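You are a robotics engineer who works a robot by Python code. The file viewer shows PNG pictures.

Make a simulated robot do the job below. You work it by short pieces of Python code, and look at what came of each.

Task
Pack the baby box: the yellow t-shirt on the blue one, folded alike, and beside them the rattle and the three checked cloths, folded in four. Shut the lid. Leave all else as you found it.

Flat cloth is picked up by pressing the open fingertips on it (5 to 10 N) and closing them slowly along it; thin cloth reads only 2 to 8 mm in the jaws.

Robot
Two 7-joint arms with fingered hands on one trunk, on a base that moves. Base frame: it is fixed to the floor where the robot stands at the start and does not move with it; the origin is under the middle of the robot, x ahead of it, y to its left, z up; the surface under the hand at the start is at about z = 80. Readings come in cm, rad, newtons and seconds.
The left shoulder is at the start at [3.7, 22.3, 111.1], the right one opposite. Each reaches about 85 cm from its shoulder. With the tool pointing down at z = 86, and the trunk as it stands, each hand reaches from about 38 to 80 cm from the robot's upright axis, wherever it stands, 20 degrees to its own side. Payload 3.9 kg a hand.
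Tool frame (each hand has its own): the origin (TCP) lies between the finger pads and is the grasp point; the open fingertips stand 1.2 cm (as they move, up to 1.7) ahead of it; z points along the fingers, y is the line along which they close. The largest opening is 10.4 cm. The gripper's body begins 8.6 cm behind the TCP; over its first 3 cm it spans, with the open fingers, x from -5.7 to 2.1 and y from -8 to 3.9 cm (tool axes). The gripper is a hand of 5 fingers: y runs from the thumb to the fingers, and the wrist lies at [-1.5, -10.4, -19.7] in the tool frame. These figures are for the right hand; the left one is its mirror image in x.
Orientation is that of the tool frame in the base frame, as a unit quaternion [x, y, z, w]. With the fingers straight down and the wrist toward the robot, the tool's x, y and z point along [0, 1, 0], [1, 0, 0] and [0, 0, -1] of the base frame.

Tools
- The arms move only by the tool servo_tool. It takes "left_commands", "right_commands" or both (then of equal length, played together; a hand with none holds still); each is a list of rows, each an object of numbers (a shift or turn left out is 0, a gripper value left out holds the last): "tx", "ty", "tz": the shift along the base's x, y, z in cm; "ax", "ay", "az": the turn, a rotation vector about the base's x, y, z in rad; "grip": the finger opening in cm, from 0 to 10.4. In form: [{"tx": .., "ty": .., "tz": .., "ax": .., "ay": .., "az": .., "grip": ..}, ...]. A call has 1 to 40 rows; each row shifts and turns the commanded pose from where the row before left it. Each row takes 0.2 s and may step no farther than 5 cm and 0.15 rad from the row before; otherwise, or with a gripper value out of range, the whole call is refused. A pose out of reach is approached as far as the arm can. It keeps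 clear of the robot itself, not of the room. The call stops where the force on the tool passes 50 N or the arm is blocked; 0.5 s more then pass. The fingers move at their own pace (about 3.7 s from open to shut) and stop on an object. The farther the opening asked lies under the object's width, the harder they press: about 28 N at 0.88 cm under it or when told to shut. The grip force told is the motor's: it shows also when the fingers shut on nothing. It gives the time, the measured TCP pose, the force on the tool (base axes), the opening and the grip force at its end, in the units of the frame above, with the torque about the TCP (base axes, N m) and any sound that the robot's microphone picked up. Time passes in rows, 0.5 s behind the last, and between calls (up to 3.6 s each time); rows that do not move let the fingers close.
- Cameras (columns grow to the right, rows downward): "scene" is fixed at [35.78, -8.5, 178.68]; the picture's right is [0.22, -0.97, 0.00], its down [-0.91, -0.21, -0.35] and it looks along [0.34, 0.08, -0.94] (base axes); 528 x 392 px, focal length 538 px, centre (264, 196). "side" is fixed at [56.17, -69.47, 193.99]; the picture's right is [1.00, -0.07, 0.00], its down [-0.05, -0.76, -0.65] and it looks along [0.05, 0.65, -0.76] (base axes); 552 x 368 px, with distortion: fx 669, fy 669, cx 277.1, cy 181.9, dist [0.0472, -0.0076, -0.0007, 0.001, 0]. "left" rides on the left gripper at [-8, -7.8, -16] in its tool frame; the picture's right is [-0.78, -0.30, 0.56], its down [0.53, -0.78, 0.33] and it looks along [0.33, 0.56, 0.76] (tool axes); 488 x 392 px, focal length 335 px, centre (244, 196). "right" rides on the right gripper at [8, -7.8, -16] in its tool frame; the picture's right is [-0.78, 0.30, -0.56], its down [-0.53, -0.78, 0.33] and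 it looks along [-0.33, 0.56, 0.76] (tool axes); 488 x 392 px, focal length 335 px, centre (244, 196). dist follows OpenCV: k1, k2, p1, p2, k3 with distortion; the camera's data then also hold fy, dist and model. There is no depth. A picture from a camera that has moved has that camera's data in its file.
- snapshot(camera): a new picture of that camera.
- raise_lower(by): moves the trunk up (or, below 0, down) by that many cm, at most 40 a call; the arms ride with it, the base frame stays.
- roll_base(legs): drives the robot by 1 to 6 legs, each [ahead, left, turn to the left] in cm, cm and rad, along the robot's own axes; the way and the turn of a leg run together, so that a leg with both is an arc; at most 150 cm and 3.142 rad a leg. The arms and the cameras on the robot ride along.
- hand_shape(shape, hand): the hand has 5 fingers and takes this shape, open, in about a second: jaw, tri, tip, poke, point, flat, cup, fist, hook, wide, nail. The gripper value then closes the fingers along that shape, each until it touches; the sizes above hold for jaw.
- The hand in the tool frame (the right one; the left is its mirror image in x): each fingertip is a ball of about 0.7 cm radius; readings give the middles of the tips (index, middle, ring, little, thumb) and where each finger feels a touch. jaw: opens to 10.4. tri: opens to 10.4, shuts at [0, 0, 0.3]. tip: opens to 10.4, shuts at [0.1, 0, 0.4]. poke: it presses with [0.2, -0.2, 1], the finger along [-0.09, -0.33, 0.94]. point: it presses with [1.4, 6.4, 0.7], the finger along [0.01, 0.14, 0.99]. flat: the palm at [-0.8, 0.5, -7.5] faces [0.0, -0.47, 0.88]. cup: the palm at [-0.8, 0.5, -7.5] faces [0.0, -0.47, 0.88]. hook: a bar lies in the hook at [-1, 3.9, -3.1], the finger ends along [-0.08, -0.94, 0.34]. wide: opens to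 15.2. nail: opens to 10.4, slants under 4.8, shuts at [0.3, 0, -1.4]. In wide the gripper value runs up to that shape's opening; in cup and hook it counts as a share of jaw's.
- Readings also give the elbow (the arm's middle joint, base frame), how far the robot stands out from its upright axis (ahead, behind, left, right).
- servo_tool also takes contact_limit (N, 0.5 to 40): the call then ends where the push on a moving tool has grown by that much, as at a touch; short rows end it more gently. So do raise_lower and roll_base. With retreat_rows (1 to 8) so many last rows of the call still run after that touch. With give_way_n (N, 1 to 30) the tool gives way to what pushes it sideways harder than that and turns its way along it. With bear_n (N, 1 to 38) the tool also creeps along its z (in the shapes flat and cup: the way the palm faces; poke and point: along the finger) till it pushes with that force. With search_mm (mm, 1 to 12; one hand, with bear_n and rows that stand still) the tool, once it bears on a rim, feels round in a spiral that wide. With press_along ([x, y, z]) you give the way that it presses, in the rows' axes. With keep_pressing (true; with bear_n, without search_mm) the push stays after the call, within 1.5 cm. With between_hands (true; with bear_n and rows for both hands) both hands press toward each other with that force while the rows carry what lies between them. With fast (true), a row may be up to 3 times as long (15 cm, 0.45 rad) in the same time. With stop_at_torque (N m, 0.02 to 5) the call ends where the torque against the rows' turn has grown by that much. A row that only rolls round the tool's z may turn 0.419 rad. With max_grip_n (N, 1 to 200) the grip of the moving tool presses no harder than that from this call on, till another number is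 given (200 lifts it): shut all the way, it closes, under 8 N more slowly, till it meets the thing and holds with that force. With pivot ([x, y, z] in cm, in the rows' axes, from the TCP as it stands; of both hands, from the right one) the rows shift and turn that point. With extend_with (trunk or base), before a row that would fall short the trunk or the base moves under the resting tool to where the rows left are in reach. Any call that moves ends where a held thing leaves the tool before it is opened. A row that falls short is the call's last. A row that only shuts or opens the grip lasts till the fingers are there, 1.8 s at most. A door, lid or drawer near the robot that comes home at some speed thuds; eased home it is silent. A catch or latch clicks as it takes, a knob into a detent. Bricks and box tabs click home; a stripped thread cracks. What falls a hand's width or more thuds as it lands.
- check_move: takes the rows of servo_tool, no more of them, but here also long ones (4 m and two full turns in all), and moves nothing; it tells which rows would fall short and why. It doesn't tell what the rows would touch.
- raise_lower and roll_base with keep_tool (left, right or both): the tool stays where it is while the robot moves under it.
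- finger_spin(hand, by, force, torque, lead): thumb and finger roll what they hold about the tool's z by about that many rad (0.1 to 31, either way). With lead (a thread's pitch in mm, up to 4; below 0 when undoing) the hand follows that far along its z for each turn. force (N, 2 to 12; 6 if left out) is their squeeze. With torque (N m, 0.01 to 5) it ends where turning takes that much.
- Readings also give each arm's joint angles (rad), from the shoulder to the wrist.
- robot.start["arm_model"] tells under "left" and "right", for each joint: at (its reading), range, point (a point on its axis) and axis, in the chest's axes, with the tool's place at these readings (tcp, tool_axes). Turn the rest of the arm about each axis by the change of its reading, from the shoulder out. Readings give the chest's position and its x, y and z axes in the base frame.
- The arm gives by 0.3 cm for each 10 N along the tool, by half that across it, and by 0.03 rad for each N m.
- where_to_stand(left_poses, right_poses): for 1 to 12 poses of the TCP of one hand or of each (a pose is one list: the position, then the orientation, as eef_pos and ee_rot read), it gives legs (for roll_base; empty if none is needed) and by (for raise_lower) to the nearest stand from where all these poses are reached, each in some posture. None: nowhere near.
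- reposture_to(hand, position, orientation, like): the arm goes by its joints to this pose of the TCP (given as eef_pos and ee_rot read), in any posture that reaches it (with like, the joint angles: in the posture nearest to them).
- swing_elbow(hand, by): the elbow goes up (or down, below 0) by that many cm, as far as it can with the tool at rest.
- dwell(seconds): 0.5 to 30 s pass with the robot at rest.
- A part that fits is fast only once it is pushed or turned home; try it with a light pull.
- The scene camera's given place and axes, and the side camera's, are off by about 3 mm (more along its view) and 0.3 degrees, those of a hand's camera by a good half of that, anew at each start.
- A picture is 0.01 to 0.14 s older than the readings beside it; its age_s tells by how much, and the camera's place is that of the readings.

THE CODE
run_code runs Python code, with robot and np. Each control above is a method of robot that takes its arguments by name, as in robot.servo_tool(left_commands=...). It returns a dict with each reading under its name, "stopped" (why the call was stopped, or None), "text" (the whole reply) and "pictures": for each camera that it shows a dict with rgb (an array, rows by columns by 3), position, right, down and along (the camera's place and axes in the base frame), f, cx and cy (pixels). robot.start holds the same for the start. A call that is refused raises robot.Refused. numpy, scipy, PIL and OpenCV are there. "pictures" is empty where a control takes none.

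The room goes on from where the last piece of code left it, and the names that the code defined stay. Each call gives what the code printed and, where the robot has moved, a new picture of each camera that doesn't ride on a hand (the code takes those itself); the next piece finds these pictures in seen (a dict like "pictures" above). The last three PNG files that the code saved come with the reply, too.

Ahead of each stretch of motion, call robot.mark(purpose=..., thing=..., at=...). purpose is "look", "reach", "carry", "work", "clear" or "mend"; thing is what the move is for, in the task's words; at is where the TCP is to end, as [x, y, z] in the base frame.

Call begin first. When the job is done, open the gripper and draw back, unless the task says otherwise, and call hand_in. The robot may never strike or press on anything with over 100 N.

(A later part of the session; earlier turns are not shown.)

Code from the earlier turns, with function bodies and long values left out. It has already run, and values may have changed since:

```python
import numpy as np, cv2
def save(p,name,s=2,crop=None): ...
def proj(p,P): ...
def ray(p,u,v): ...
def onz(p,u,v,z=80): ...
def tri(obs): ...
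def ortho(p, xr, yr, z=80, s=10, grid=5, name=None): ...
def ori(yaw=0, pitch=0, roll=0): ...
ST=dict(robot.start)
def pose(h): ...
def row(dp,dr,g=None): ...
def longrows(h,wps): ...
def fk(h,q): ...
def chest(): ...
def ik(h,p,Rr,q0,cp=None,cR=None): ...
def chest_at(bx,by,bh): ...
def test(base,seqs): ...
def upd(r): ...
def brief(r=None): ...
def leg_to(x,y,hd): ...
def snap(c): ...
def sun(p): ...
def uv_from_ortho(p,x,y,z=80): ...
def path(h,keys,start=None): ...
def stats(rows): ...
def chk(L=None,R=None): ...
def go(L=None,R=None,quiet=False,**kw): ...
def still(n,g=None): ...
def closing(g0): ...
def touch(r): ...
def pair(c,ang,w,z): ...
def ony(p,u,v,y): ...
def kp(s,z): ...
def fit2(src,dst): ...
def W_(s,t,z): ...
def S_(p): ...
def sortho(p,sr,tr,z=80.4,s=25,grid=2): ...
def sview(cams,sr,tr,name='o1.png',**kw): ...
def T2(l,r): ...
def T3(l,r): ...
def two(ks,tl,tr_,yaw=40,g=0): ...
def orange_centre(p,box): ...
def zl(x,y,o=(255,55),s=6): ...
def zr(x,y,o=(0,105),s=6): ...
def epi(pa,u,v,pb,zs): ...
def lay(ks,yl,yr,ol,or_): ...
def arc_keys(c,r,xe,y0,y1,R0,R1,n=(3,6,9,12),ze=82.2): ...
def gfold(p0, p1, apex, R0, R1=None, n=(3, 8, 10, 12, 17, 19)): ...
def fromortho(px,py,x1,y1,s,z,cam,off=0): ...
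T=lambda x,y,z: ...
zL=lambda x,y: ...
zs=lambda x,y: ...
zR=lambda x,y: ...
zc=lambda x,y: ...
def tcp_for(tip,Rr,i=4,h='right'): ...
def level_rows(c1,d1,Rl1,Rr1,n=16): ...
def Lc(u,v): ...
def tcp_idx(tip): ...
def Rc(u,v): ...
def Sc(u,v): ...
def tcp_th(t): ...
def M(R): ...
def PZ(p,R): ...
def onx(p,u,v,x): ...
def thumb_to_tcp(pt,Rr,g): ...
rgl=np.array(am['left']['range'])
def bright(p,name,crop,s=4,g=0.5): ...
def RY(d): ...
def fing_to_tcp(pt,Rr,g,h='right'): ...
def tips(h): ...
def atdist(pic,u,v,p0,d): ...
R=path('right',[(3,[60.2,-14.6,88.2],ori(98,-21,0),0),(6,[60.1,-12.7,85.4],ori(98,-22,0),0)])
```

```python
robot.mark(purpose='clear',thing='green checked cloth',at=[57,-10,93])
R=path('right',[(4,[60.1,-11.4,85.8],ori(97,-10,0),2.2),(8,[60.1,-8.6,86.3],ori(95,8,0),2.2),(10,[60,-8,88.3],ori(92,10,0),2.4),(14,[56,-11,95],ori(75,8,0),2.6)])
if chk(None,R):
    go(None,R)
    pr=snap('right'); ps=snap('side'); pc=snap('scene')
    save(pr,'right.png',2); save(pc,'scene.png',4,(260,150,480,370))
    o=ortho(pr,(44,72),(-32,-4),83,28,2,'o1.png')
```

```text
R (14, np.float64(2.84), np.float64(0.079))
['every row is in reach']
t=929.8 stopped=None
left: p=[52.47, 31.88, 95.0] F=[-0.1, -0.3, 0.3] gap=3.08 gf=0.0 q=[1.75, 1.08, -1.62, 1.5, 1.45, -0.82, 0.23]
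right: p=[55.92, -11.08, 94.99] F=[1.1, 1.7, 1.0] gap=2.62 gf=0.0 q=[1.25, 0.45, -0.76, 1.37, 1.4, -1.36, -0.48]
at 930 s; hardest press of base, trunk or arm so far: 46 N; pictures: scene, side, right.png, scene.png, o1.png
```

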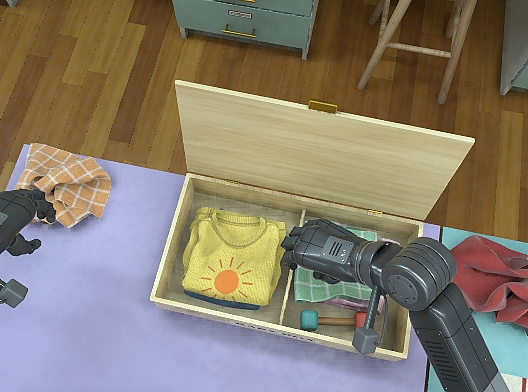

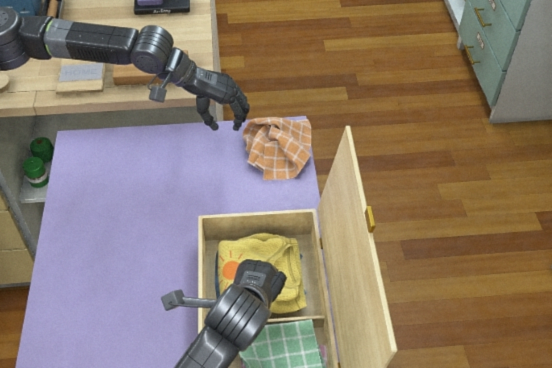

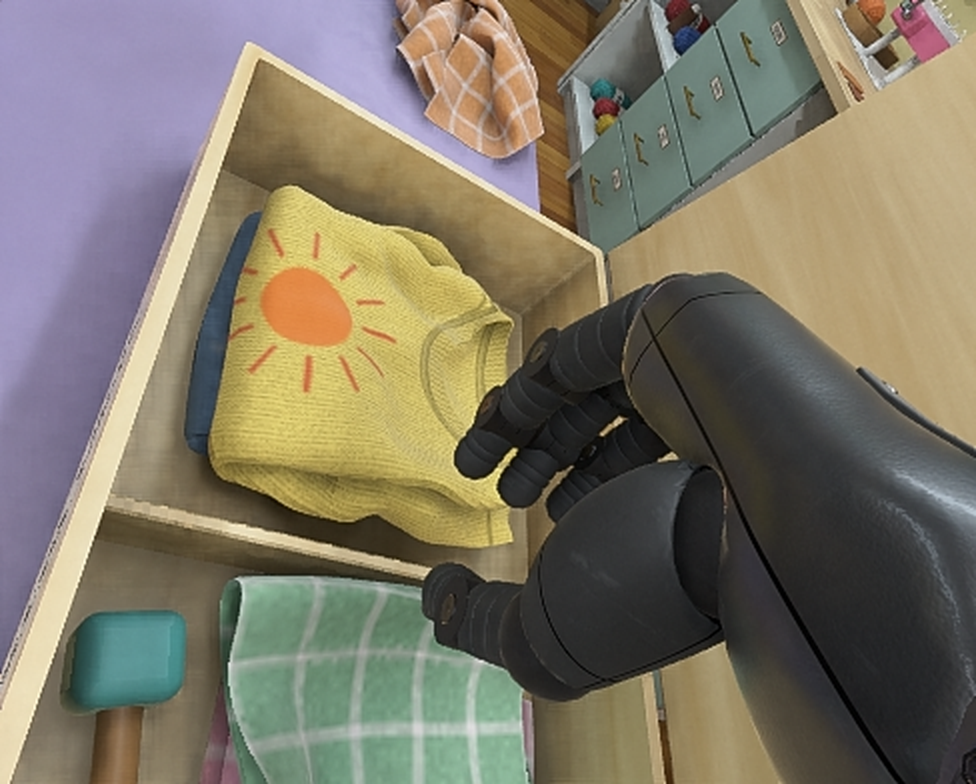

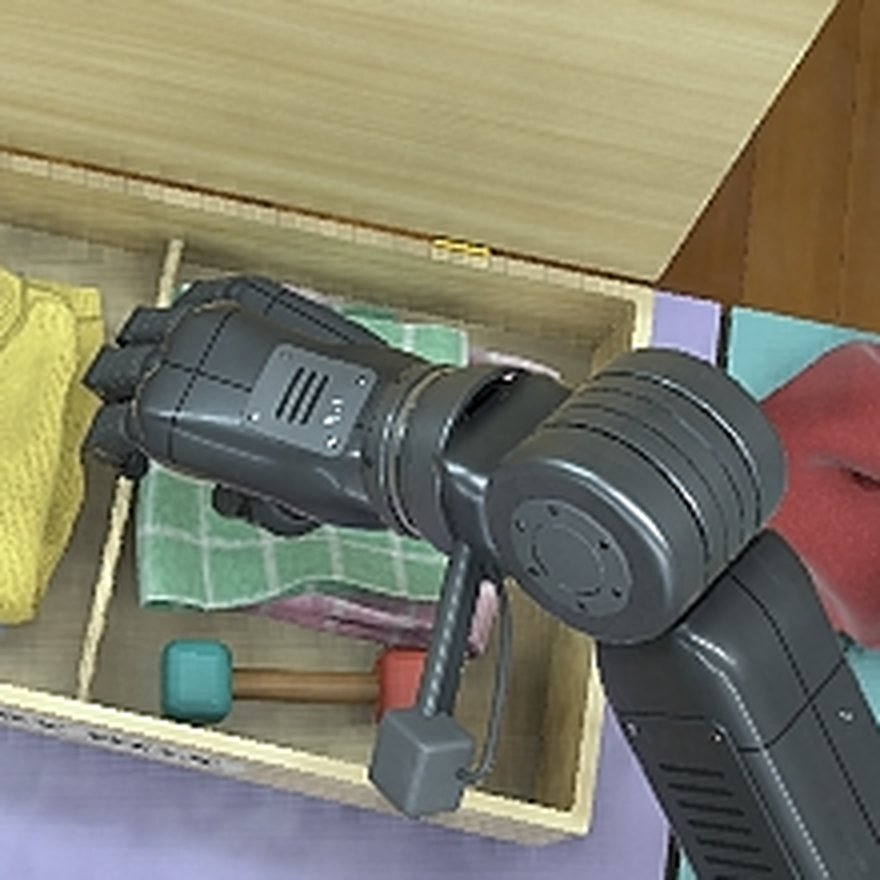

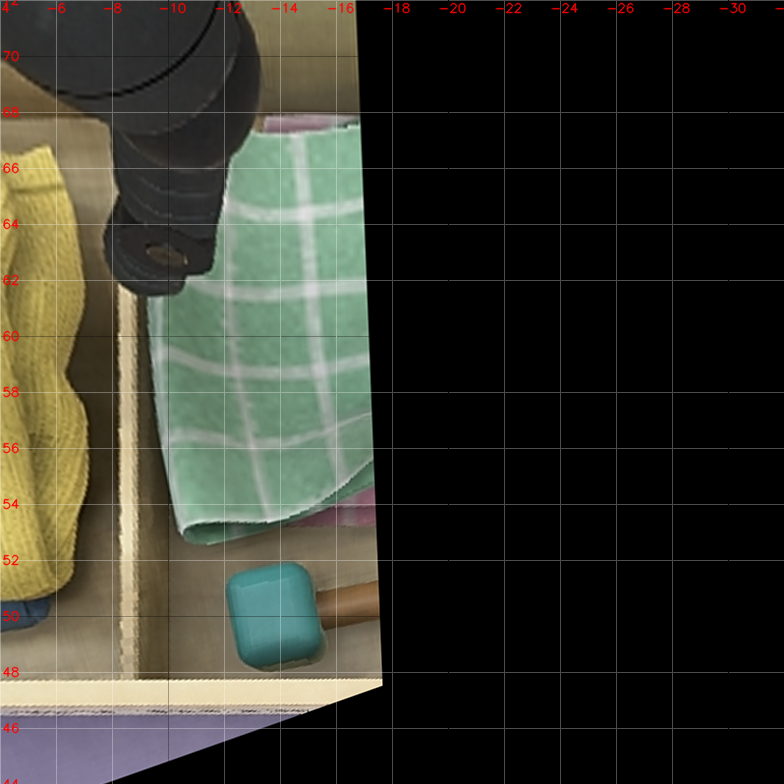

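```python
pl=snap('left')
save(pl,'left.png',2); save(ps,'side.png',8,(230,100,325,195)); save(pc,'scene.png',7,(0,130,125,240))
```

```text
at 930 s; hardest press of base, trunk or arm so far: 46 N; pictures: left.png, side.png, scene.png
```

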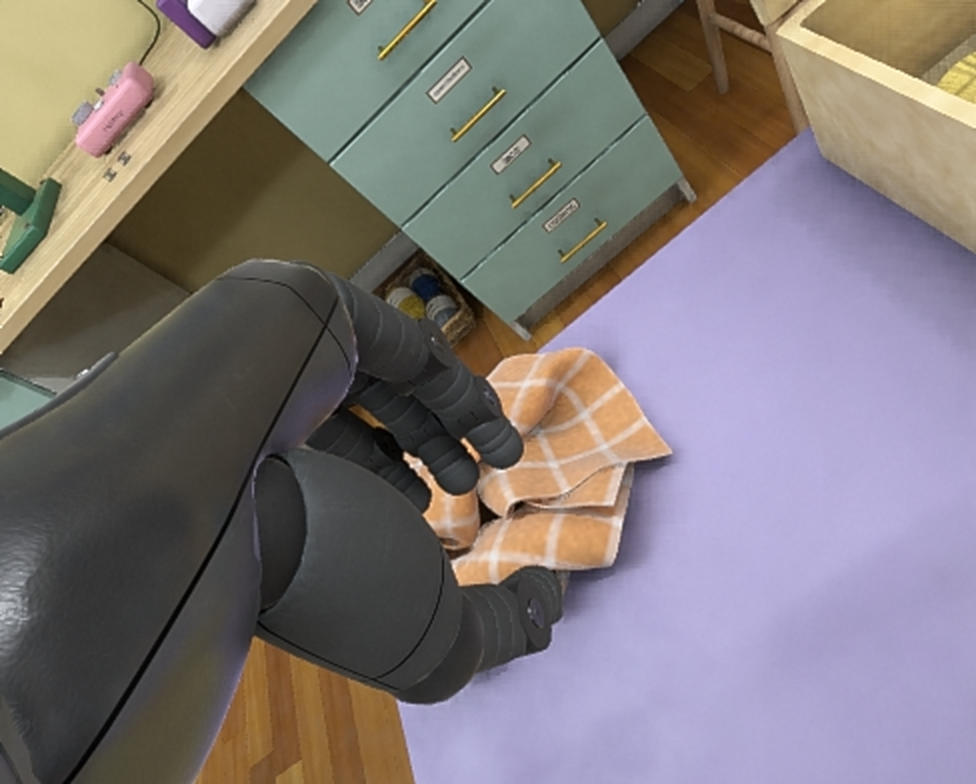

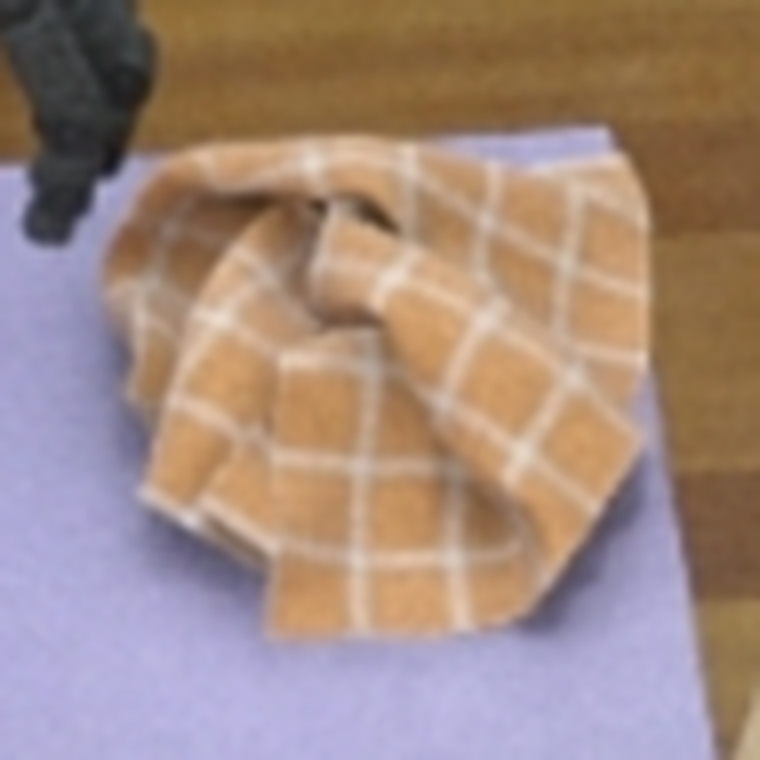

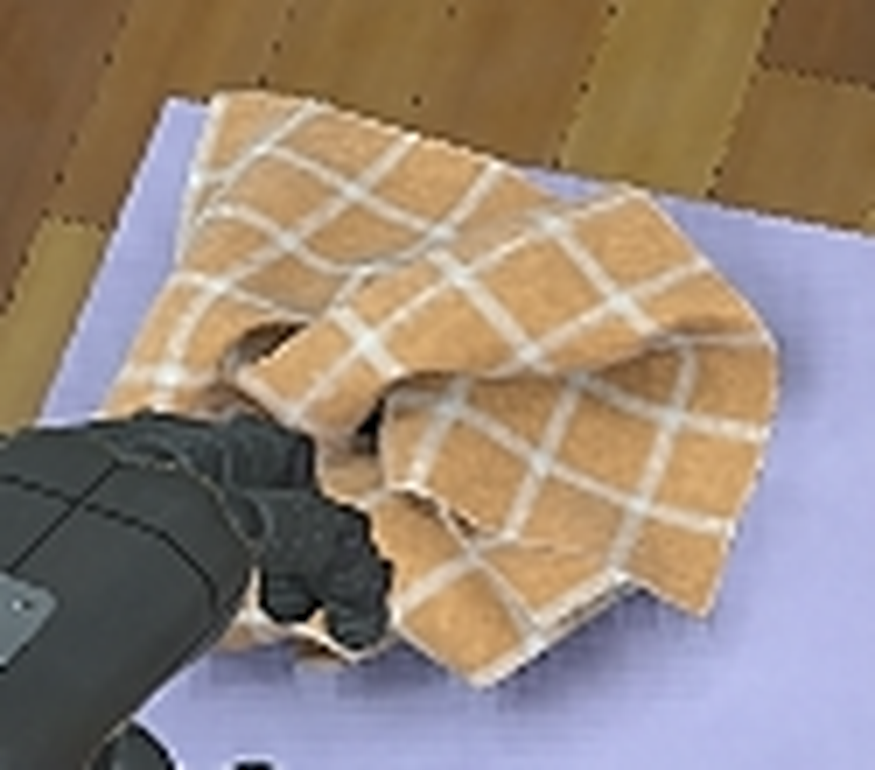

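```python
print('corner',tri([(pl,672/2,455/2),(ps,230+270/8,100+638/8),(pc,708/7,130+617/7)]))
print('B1',tri([(pl,645/2,419/2),(ps,230+362/8,100+636/8),(pc,736/7,130+527/7)]))
print('B2',tri([(pl,621/2,383/2),(ps,230+462/8,100+632/8),(pc,767/7,130+435/7)]))
print('in11',tri([(pl,604/2,448/2),(ps,230+358/8,100+560/8),(pc,640/7,130+505/7)]))
print('A1',tri([(pl,632/2,461/2),(ps,230+275/8,100+548/8),(pc,616/7,130+570/7)]))
print('under fold',tri([(pl,612/2,566/2),(ps,230+140/8,100+492/8),(pc,482/7,130+688/7)]))
cp=np.array(ST['chest position']); cR=np.array(ST['chest axes']).T
ql=np.array(ST['left_joint angles'])
for yaw in (20,35,45):
    for pit in (5,20,30):
        q,ep,er,pts=ik('left',np.array([60.8,30,81.5]),ori(yaw,pit,0),ql,cp,cR)
        print(yaw,pit,q,round(ep,2),round(er,3),'m',round(min((q-rgl[:,0]).min(),(rgl[:,1]-q).min()),2),pts[3])
```

```text
corner (array([59.97, 28.88, 80.4 ]), [array([-0.5,  0.8]), array([-0.1, -0.4]), array([0.8, 0.1])])
B1 (array([62.63, 28.96, 80.33]), [array([0.3, 1.1]), array([ 0.2, -0.8]), array([1. , 0.2])])
B2 (array([65.44, 28.94, 80.39]), [array([0.7, 1.4]), array([ 0.2, -1.1]), array([1.2, 0.1])])
in11 (array([62.65, 31.68, 80.45]), [array([-0.2,  1.2]), array([ 0. , -0.7]), array([1.2, 0.1])])
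A1 (array([60.18, 30.76, 82.06]), [array([-4.1,  1. ]), array([-0.3, -0.3]), array([2.4, 1. ])])
under fold (array([56.55, 34.05, 81.01]), [array([-0.1,  0.5]), array([-0.1, -0.1]), array([ 0.3, -0. ])])
20 5 [ 1.53  0.69 -1.68  1.12  0.97 -0.81  0.93] 0.0 0.0 m 0.89 [ 20.08  33.82 107.  ]
20 20 [ 1.31  0.78 -1.45  1.33  0.42 -0.79  1.23] 0.0 0.0 m 1.12 [ 16.72  35.67 102.45]
20 30 [ 1.14  0.79 -1.3   1.4   0.06 -0.78  1.41] 0.0 0.0 m 1.12 [14.82 35.78 99.19]
35 5 [ 1.54  0.62 -1.7   1.1   0.86 -0.99  1.24] 0.0 0.0 m 0.87 [ 21.57  32.23 107.11]
35 20 [ 1.39  0.68 -1.57  1.3   0.37 -1.05  1.51] 0.0 0.0 m 0.96 [ 19.43  33.64 103.61]
35 30 [ 1.3   0.69 -1.54  1.36  0.09 -1.09  1.66] 0.0 0.0 m 0.91 [ 18.51  33.76 101.53]
45 5 [ 1.55  0.56 -1.73  1.05  0.85 -1.1   1.41] 0.0 0.0 m 0.83 [ 22.86  30.68 107.37]
45 20 [ 1.44  0.6  -1.66  1.23  0.42 -1.2   1.65] 0.0 0.0 m 0.81 [ 21.51  31.65 104.48]
45 30 [ 1.38  0.6  -1.65  1.28  0.17 -1.26  1.78] 0.0 0.0 m 0.75 [ 21.07  31.54 102.69]
at 930 s; hardest press of base, trunk or arm so far: 46 N; pictures: none, as the robot has not moved
```

```python
for yaw in (60,75,90):
    for pit in (3,10):
        q,ep,er,pts=ik('left',np.array([62.3,30,81.3]),ori(yaw,pit,0),ql,cp,cR)
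        print(yaw,pit,q,round(ep,2),round(er,3),'m',round(min((q-rgl[:,0]).min(),(rgl[:,1]-q).min()),2),pts[3],pts[6])
robot.mark(purpose='reach',thing='orange checked cloth',at=[62.4,30,81.2])
L=path('left',[(8,[57,31,92],ori(35,6,0),2.6),(16,[61.8,30,86.5],ori(80,4,0),2.4)])
R=path('right',[(8,[52,-18,101],ori(35,10,10),2.8),(16,[50,-22,102],ori(-5,10,25),3.0)])
L2=path('left',[(8,[57,31,92],ori(35,6,0),2.6),(16,[61.8,30,86.5],ori(80,4,0),2.4),(20,[62.3,30,81.2],ori(82,3,0),2.4)])
chk(L2,R+still(4))
```

```text
60 3 [ 1.58  0.37 -1.82  0.75  1.   -1.19  1.51] 0.0 0.0 m 0.71 [ 26.18  25.38 107.67] [57.03 23.88 96.24]
60 10 [ 1.56  0.39 -1.81  0.85  0.82 -1.23  1.64] 0.0 0.0 m 0.75 [ 25.81  25.96 107.04] [56.15 22.36 95.16]
75 3 [ 1.56  0.18 -1.88  0.42  1.1  -1.28  1.58] 0.0 0.0 m 0.39 [ 28.25  19.73 106.83] [58.79 22.73 96.24]
75 10 [ 1.55  0.19 -1.91  0.52  0.98 -1.32  1.71] 0.0 0.0 m 0.49 [ 28.12  20.06 106.59] [58.34 21.03 95.16]
90 3 [ 1.52  0.03 -1.88  0.13  1.15 -1.36  1.65] 1.37 0.033 m 0.09 [ 29.04  14.82 105.58] [58.91 21.93 96.41]
90 10 [ 1.5  -0.   -1.94  0.13  1.08 -1.38  1.72] 1.4 0.033 m 0.09 [ 29.02  13.7  104.82] [58.87 20.25 95.39]
L (20, np.float64(1.52), np.float64(0.098))
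R (20, np.float64(1.59), np.float64(0.093))
['left hand would fall short: row 20 (row 20: the arm is stretched; short by 1.5 cm and 0.017 rad; the last pose is in reach with the trunk moved by -10.0 cm; with extend_with the robot looks for a place from which the rows are in reach)']
at 930 s; hardest press of base, trunk or arm so far: 46 N; pictures: scene, side
```

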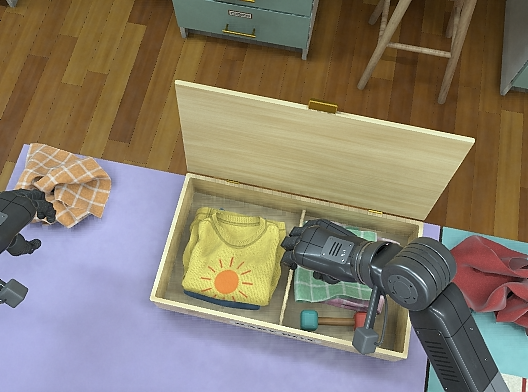

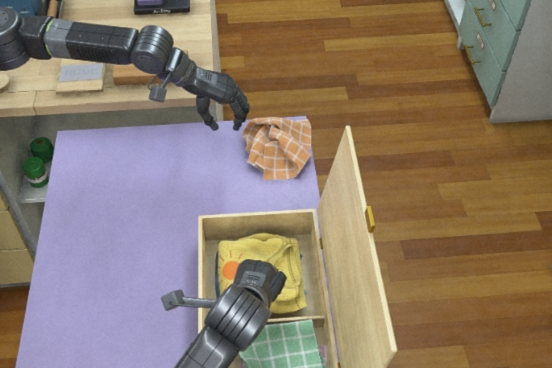

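```python
Oo=ori(70,4,-3)
L=path('left',[(8,[57,31,92],ori(32,6,0),2.6),(15,[61.9,29.9,85.5],Oo,2.4)])
R=path('right',[(8,[52,-18,101],ori(35,10,10),2.8),(15,[50,-22,102],ori(-5,10,25),3.0)])
L2=path('left',[(8,[57,31,92],ori(32,6,0),2.6),(15,[61.9,29.9,85.5],Oo,2.4),(19,[62.3,29.9,80.9],Oo,2.4)])
if chk(L2,R+still(4)):
    go(L,R)
    pl=snap('left'); pc=snap('scene'); ps=snap('side')
    save(pl,'left.png',2); o=ortho(pl,(52,74),(22,44),80.4,36,2,'o1.png'); o=ortho(pc,(44,72),(-32,-4),83.5,28,2,'o2.png')
```

```text
L (19, np.float64(1.33), np.float64(0.095))
R (19, np.float64(1.57), np.float64(0.106))
['every row is in reach']
t=934.0 stopped=None
left: p=[61.85, 29.85, 85.52] F=[0.0, -0.2, 0.2] gap=2.44 gf=0.1 q=[1.59, 0.39, -1.66, 0.81, 0.88, -1.38, 1.64]
right: p=[50.06, -21.99, 102.05] F=[0.8, 1.1, 0.7] gap=3.06 gf=0.0 q=[1.07, 0.78, -0.59, 2.18, 0.76, -1.63, 1.31]
at 934 s; hardest press of base, trunk or arm so far: 46 N; pictures: scene, side, left.png, o1.png, o2.png
```

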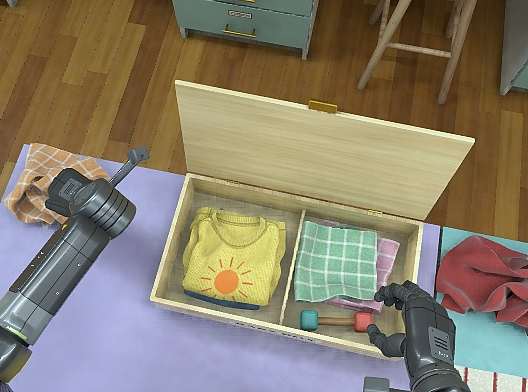

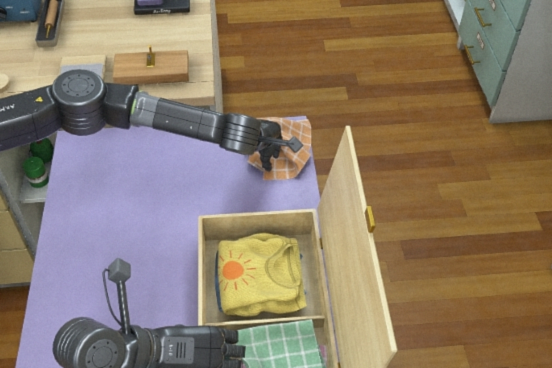

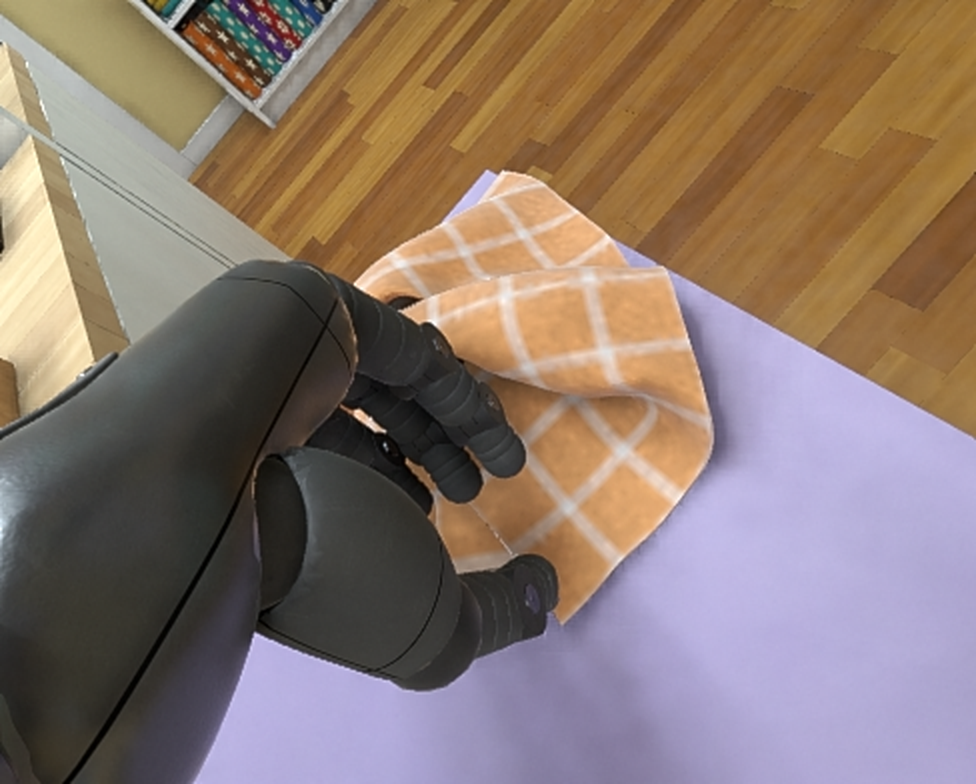

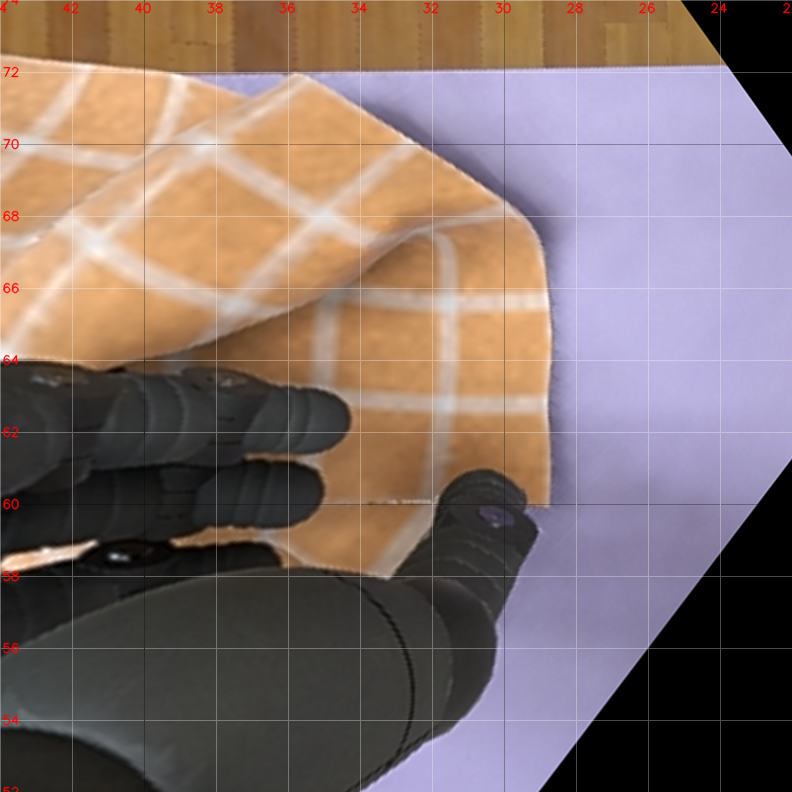

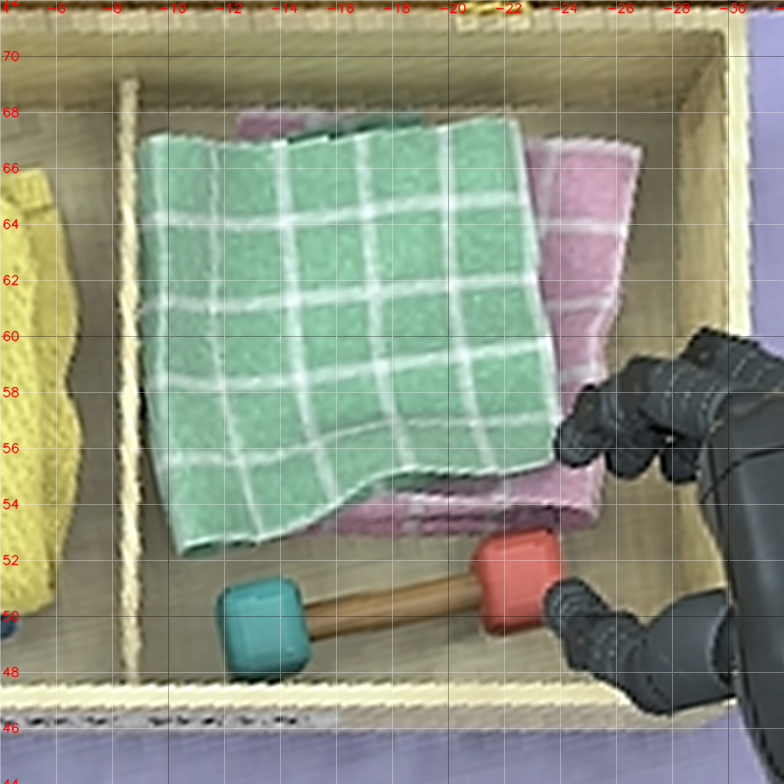

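```python
pr=snap('right'); save(pr,'right.png',2); print(pr['position'])
u,v=proj(pr,[56,-18,83])[:2]; print(u,v)
bright(pr,'right2.png',(max(0,int(u)-110),max(0,int(v)-100),min(488,int(u)+110),min(392,int(v)+90)),5,0.8)
```

```text
[ 39.73 -19.96 118.63]
[173.41 292.61] 36.934804
Traceback (most recent call last):
  File "code268", line 3, in <module>
    bright(pr,'right2.png',(max(0,int(u)-110),max(0,int(v)-100),min(488,int(u)+110),min(392,int(v)+90)),5,0.8)
                                  ~~~^^^
TypeError: only length-1 arrays can be converted to Python scalars
at 934 s; hardest press of base, trunk or arm so far: 46 N; pictures: right.png
```

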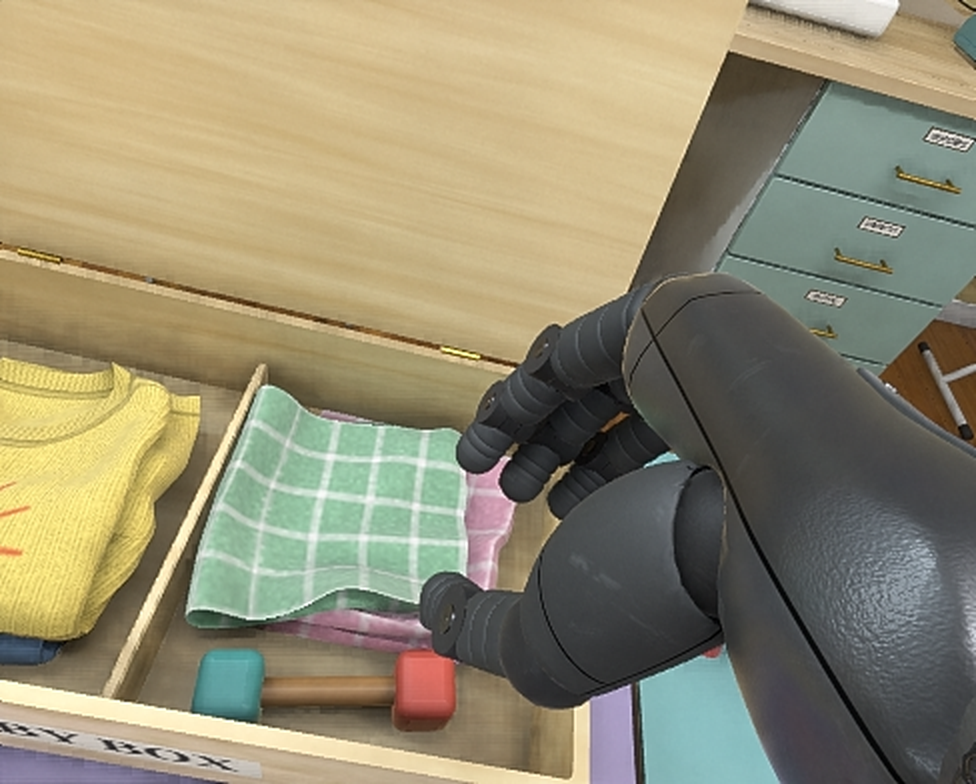

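```python
bright(pr,'right2.png',(80,180,270,340),6,0.85)
```

```text
at 934 s; hardest press of base, trunk or arm so far: 46 N; pictures: right2.png
```

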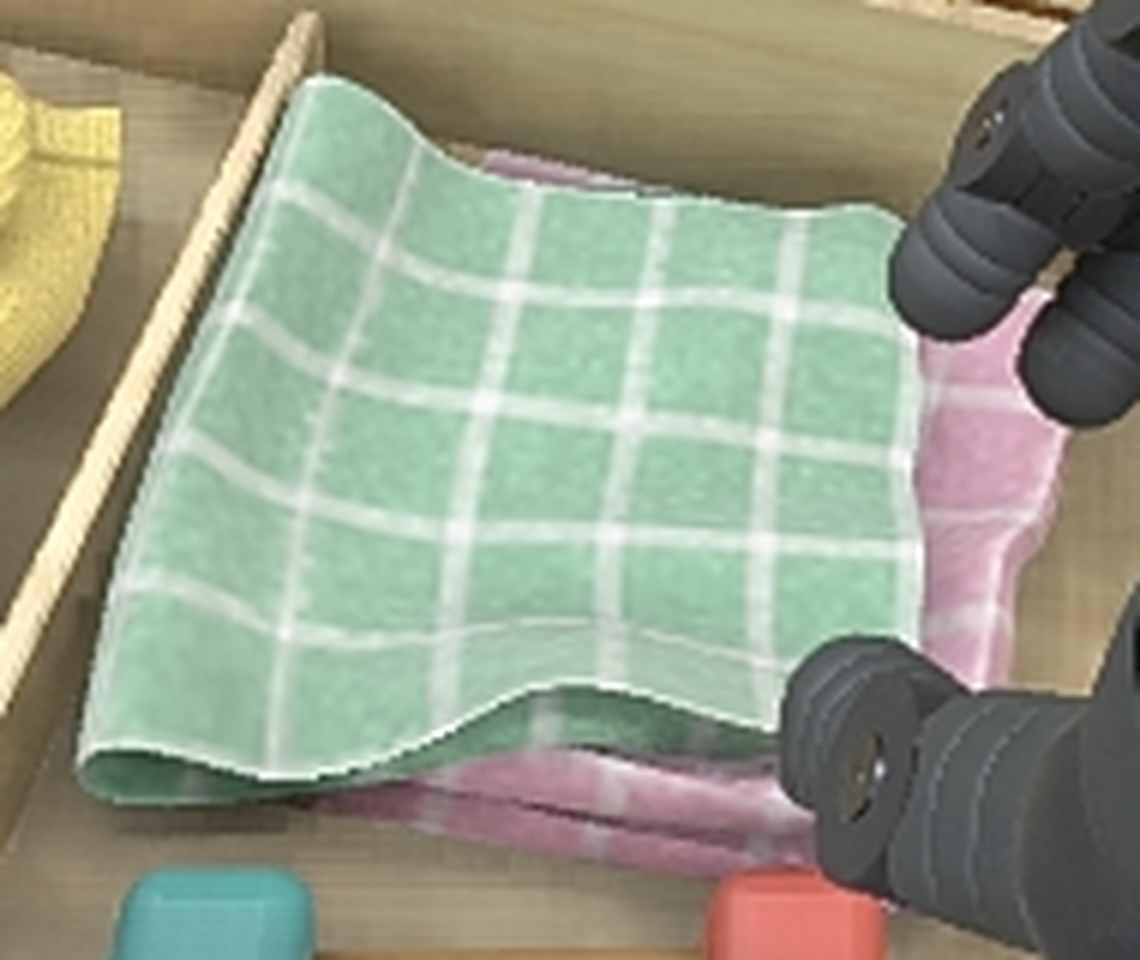

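```python
go(path('left',[(4,[62.2,29.85,81.4],Oo,2.4)]),None,quiet=True)
go(still(4),None,bear_n=6,press_along=[0,0,-1]); print(tips('left'))
go(closing(2.4),None,bear_n=6,press_along=[0,0,-1],max_grip_n=18); print(tips('left'))
p,_=pose('left')
go(path('left',[(4,[p[0]-0.3,p[1]+0.3,83.5],Oo,0)]),None)
pl=snap('left'); ps=snap('side')
save(pl,'left.png',2); save(ps,'side.png',6,(210,90,330,200))
```

```text
t=936.6 stopped=None
left: p=[62.28, 29.83, 81.34] F=[0.1, 0.2, 5.5] gap=2.53 gf=0.2 q=[1.53, 0.34, -1.7, 0.71, 0.88, -1.28, 1.66]
right: p=[50.06, -22.0, 101.99] F=[0.9, 1.1, 0.6] gap=3.06 gf=0.1 q=[1.08, 0.77, -0.59, 2.17, 0.75, -1.63, 1.31]
[[63.49 31.43 81.08]
 [61.94 32.05 81.11]
 [60.3  32.61 81.25]
 [58.88 33.36 82.57]
 [61.57 28.11 80.91]]
t=938.9 stopped=None
left: p=[62.25, 29.91, 81.2] F=[0.9, 0.6, 5.8] gap=0.73 gf=18.0 q=[1.53, 0.34, -1.7, 0.71, 0.88, -1.29, 1.66]
right: p=[50.05, -21.99, 102.01] F=[1.1, 1.0, 0.7] gap=3.06 gf=0.0 q=[1.08, 0.77, -0.59, 2.17, 0.76, -1.63, 1.31]
[[63.2  30.76 80.93]
 [61.52 31.13 80.93]
 [59.9  31.49 81.07]
 [58.52 31.98 82.35]
 [62.19 29.73 81.21]]
t=940.1 stopped=None
left: p=[61.87, 30.22, 83.09] F=[-0.1, -0.4, 0.0] gap=0.55 gf=18.0 q=[1.56, 0.38, -1.69, 0.77, 0.89, -1.33, 1.65]
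right: p=[50.07, -21.97, 102.03] F=[0.8, 1.3, 0.8] gap=3.06 gf=0.0 q=[1.08, 0.78, -0.59, 2.18, 0.76, -1.63, 1.31]
at 940 s; hardest press of base, trunk or arm so far: 46 N; pictures: scene, side, left.png, side.png
```

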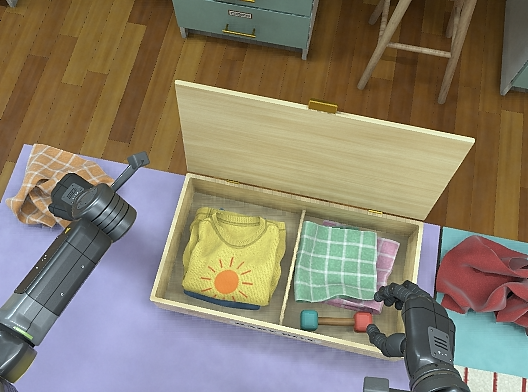

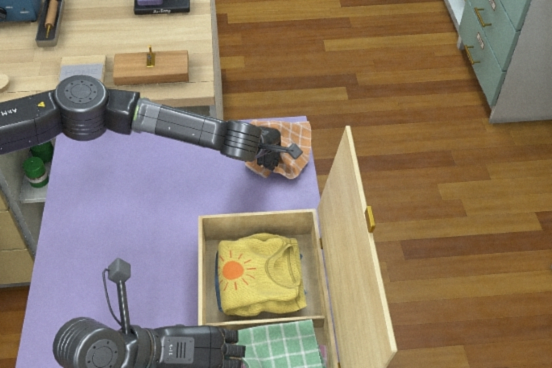

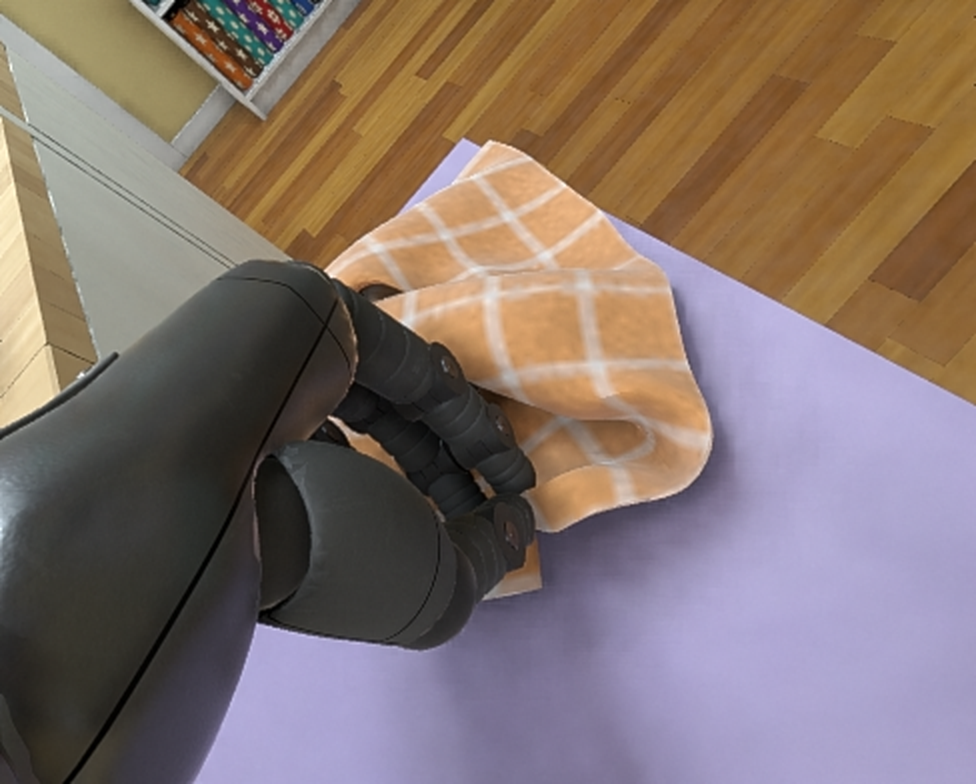

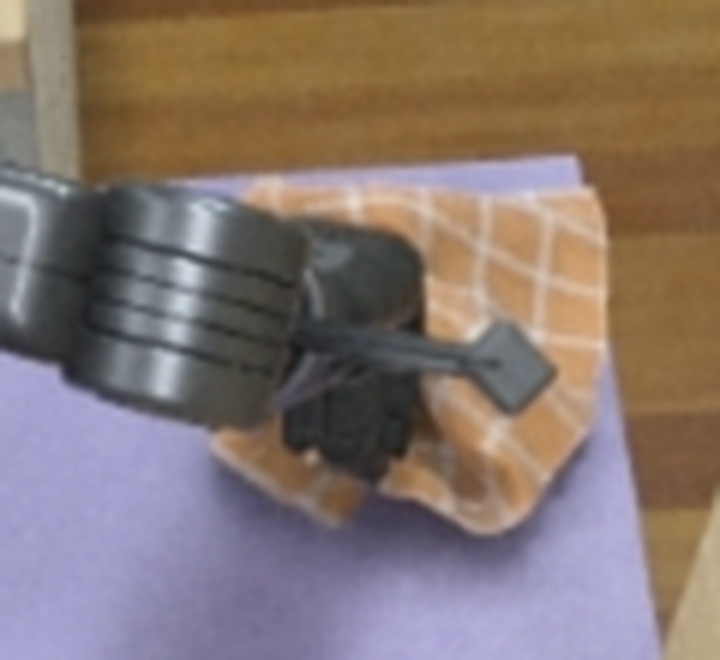

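```python
robot.mark(purpose='carry',thing='orange checked cloth',at=[31,8,121])
L=path('left',[(4,[61,31,93],ori(60,8,-2),0),(10,[57,30,109],ori(40,8,0),0),(16,[52,27,122],ori(22,6,0),0)])
if chk(L,None):
    go(L,None)
    upd(robot.roll_base(legs=[leg_to(-28.5,-6,0)]))
    brief(); print(ST['robot x, y, heading'],ST['left_elbow'],ST['right_elbow'])
    pl=snap('left'); ps=snap('side'); pr=snap('right')
    save(pl,'left.png',2); save(ps,'side.png',3,(0,0,300,300)); save(pr,'right.png',2)
```

```text
L (16, np.float64(2.86), np.float64(0.058))
['every row is in reach']
t=943.7 stopped=None
left: p=[51.97, 26.97, 122.05] F=[0.2, -0.2, -0.2] gap=0.53 gf=18.2 q=[2.19, 0.71, -1.46, 1.24, 1.28, -1.58, 0.71]
right: p=[50.02, -21.94, 102.03] F=[0.6, 1.4, 0.7] gap=3.06 gf=0.1 q=[1.08, 0.77, -0.59, 2.17, 0.75, -1.63, 1.31]
t=946.4 stopped=None
left: p=[32.17, 24.51, 122.01] F=[-0.2, -0.6, -0.3] gap=0.53 gf=18.1 q=[2.19, 0.71, -1.46, 1.24, 1.28, -1.58, 0.71]
right: p=[23.19, -23.66, 102.0] F=[0.9, 1.8, 1.0] gap=3.06 gf=0.1 q=[1.08, 0.77, -0.59, 2.17, 0.75, -1.63, 1.31]
[-28.72, -6.18, 0.001] [-2.4, 36.2, 124.4] [-3.6, -50.3, 99.0]
at 947 s; hardest press of base, trunk or arm so far: 46 N; pictures: scene, side, left.png, side.png, right.png
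```

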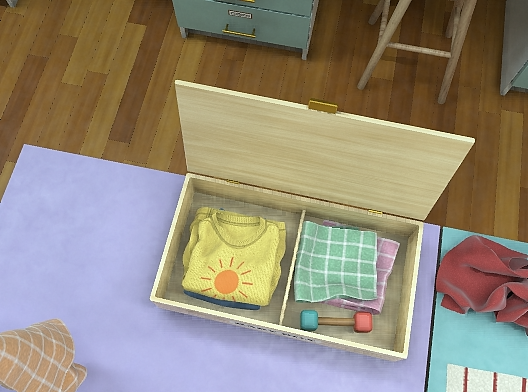

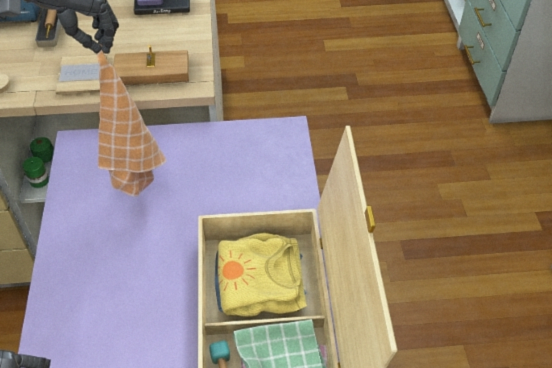

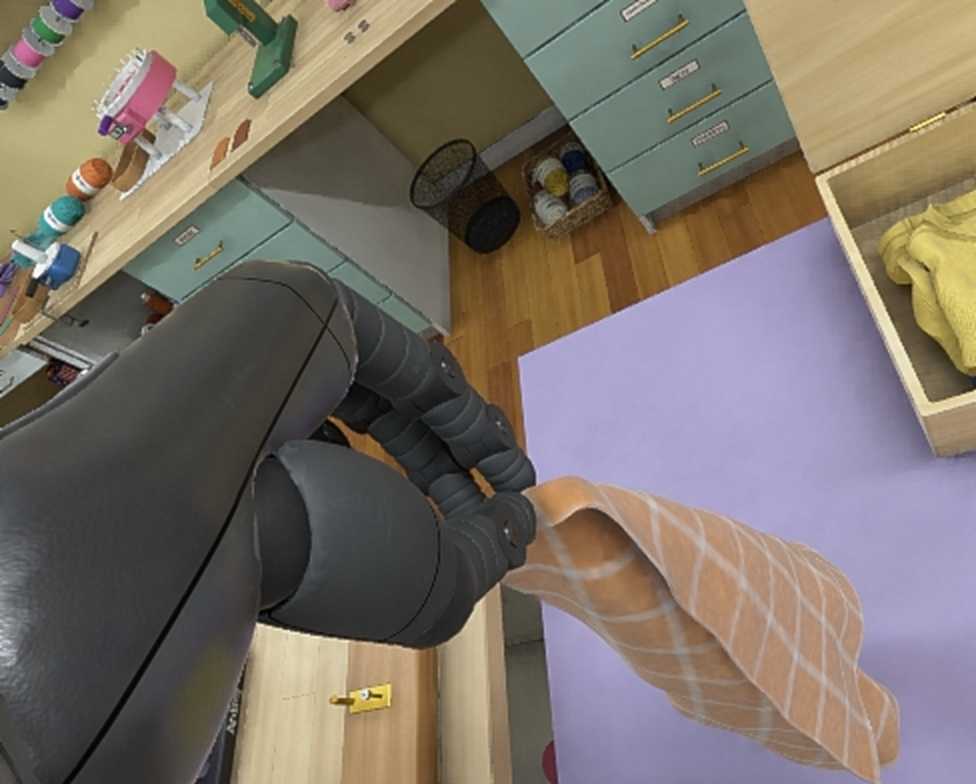

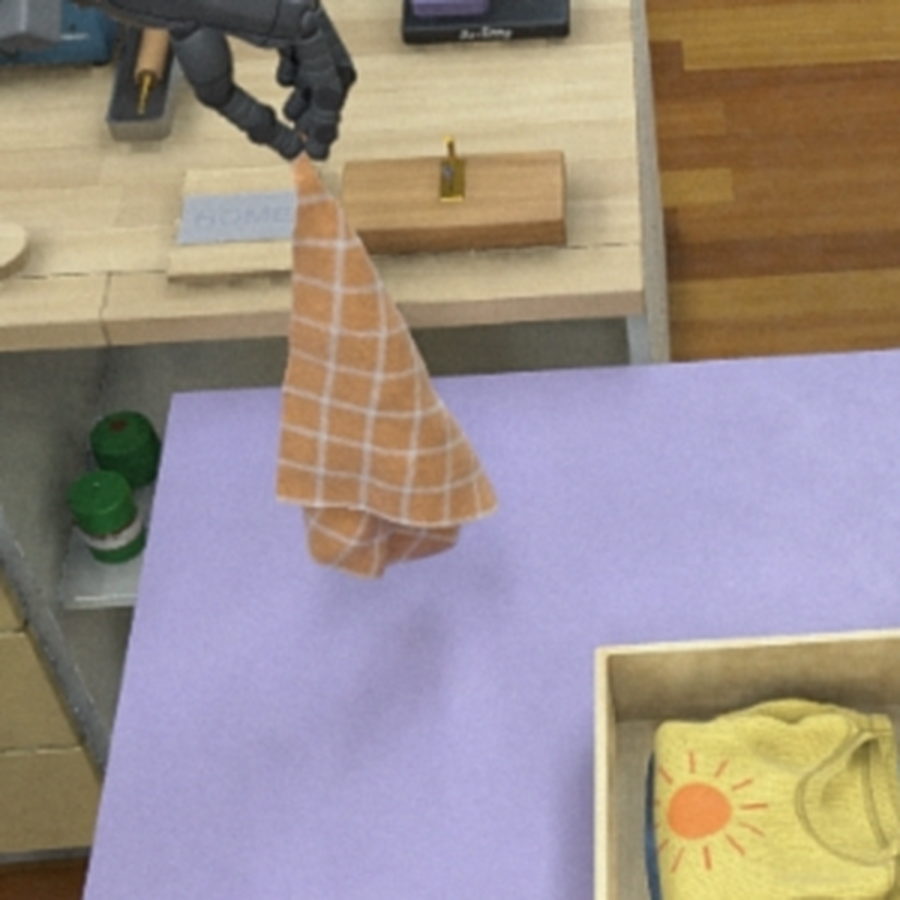

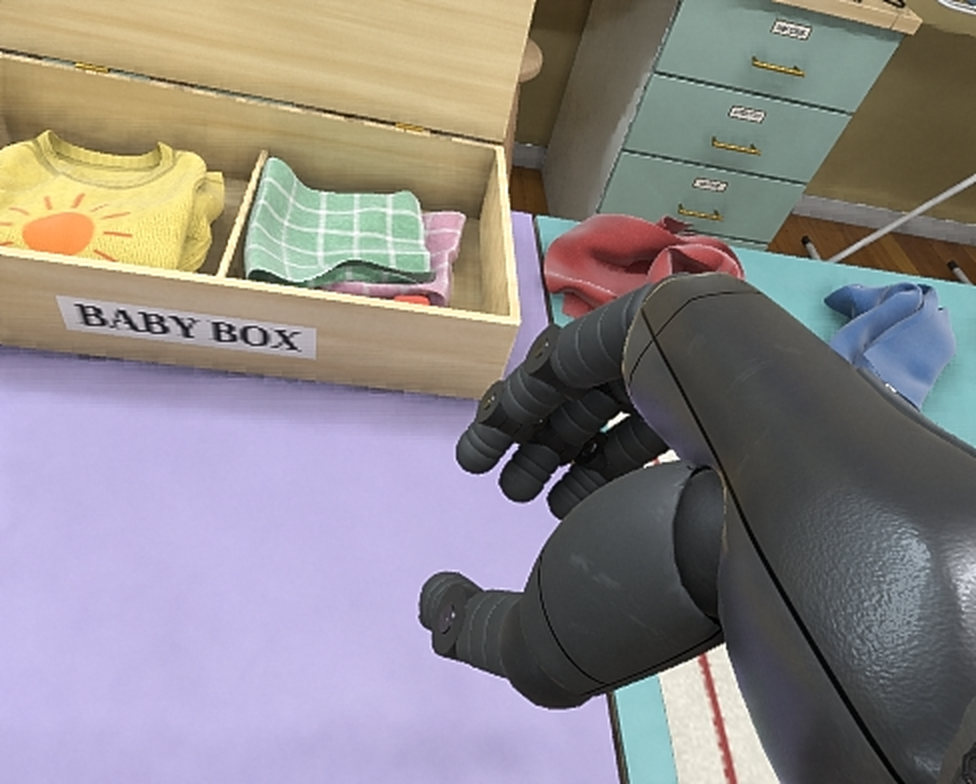

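```python
c0,e=tri([(pl,876/2,790/2),(ps,277/3,498/3)]); print(c0,e)
p,_=pose('left'); print(np.linalg.norm(c0-p))
c1,e=tri([(pl,863/2,628/2),(ps,420/3,525/3)]); print(c1,e)
pc=snap('scene'); save(pc,'scene.png',6,(0,290,130,392))
print(tri([(pc,62,321),(ps,496/3,508/3)]))
```

```text
[25.61 21.57 95.42] [array([-2.2, -3. ]), array([-1.4,  0.5])]
27.539487313712822
[34.03 20.56 92.65] [array([-6.6, -6.9]), array([-4. ,  2.4])]
(array([39.36, 26.39, 88.34]), [array([0.1, 1.8]), array([ 1.2, -0.6])])
at 951 s; hardest press of base, trunk or arm so far: 46 N; pictures: scene.png
```

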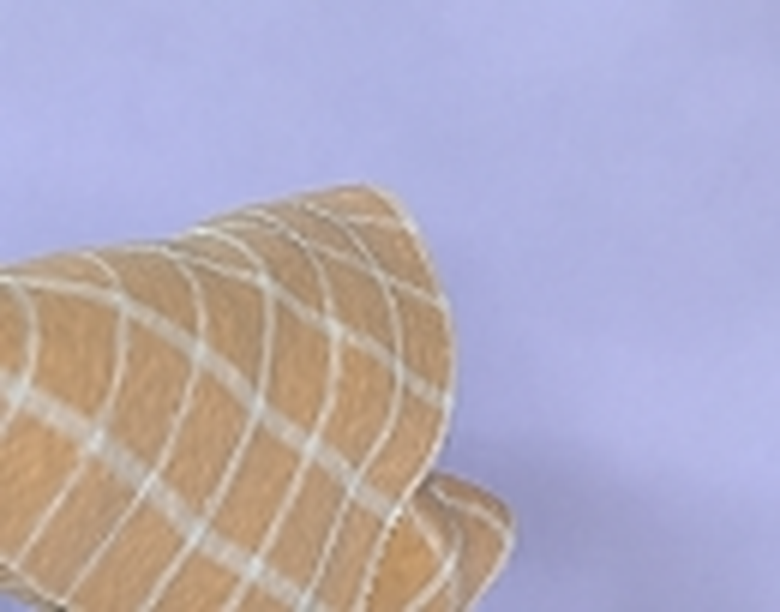

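```python
robot.mark(purpose='reach',thing='orange checked cloth, second corner',at=[29.5,4.5,95.5])
Og=ori(-60,0,70); zt=M(Og)[:,2]; print(M(Og))
cg=np.array([28.2,3.6,94.4])
pre=cg-6*zt+np.array([0,0,1.5])
L=path('left',[(14,[33,9,121],ori(38,6,0),0)])
R=path('right',[(7,[22,-11,99.5],ori(-38,5,50),3.2),(14,pre,Og,3.4)])
print(pre)
if chk(L,R):
    go(L,R)
    print(ST['left_elbow'],ST['right_elbow'])
    robot.dwell(seconds=1.0)
    pl=snap('left'); ps=snap('side'); pr=snap('right')
    save(pl,'left.png',2); save(ps,'side.png',3,(0,0,300,330)); save(pr,'right.png',2)
```

```text
[[ 0.3   0.5   0.81]
 [ 0.17 -0.87  0.47]
 [ 0.94  0.   -0.34]]
[23.32  0.78 97.95]
L (14, np.float64(1.11), np.float64(0.03))
R (14, np.float64(1.94), np.float64(0.083))
['every row is in reach']
t=955.4 stopped=None
left: p=[32.96, 8.98, 121.02] F=[-0.1, -0.1, 0.1] gap=0.53 gf=18.3 q=[2.2, 0.25, -1.54, 1.05, 1.17, -1.83, 1.28]
right: p=[23.32, 0.75, 97.94] F=[1.2, 1.4, 1.3] gap=3.41 gf=0.0 q=[0.88, -0.0, -1.14, 1.92, -0.54, -1.81, 2.41]
[2.9, 22.7, 127.5] [-0.9, -26.3, 88.7]
at 957 s; hardest press of base, trunk or arm so far: 46 N; pictures: scene, side, left.png, side.png, right.png
```

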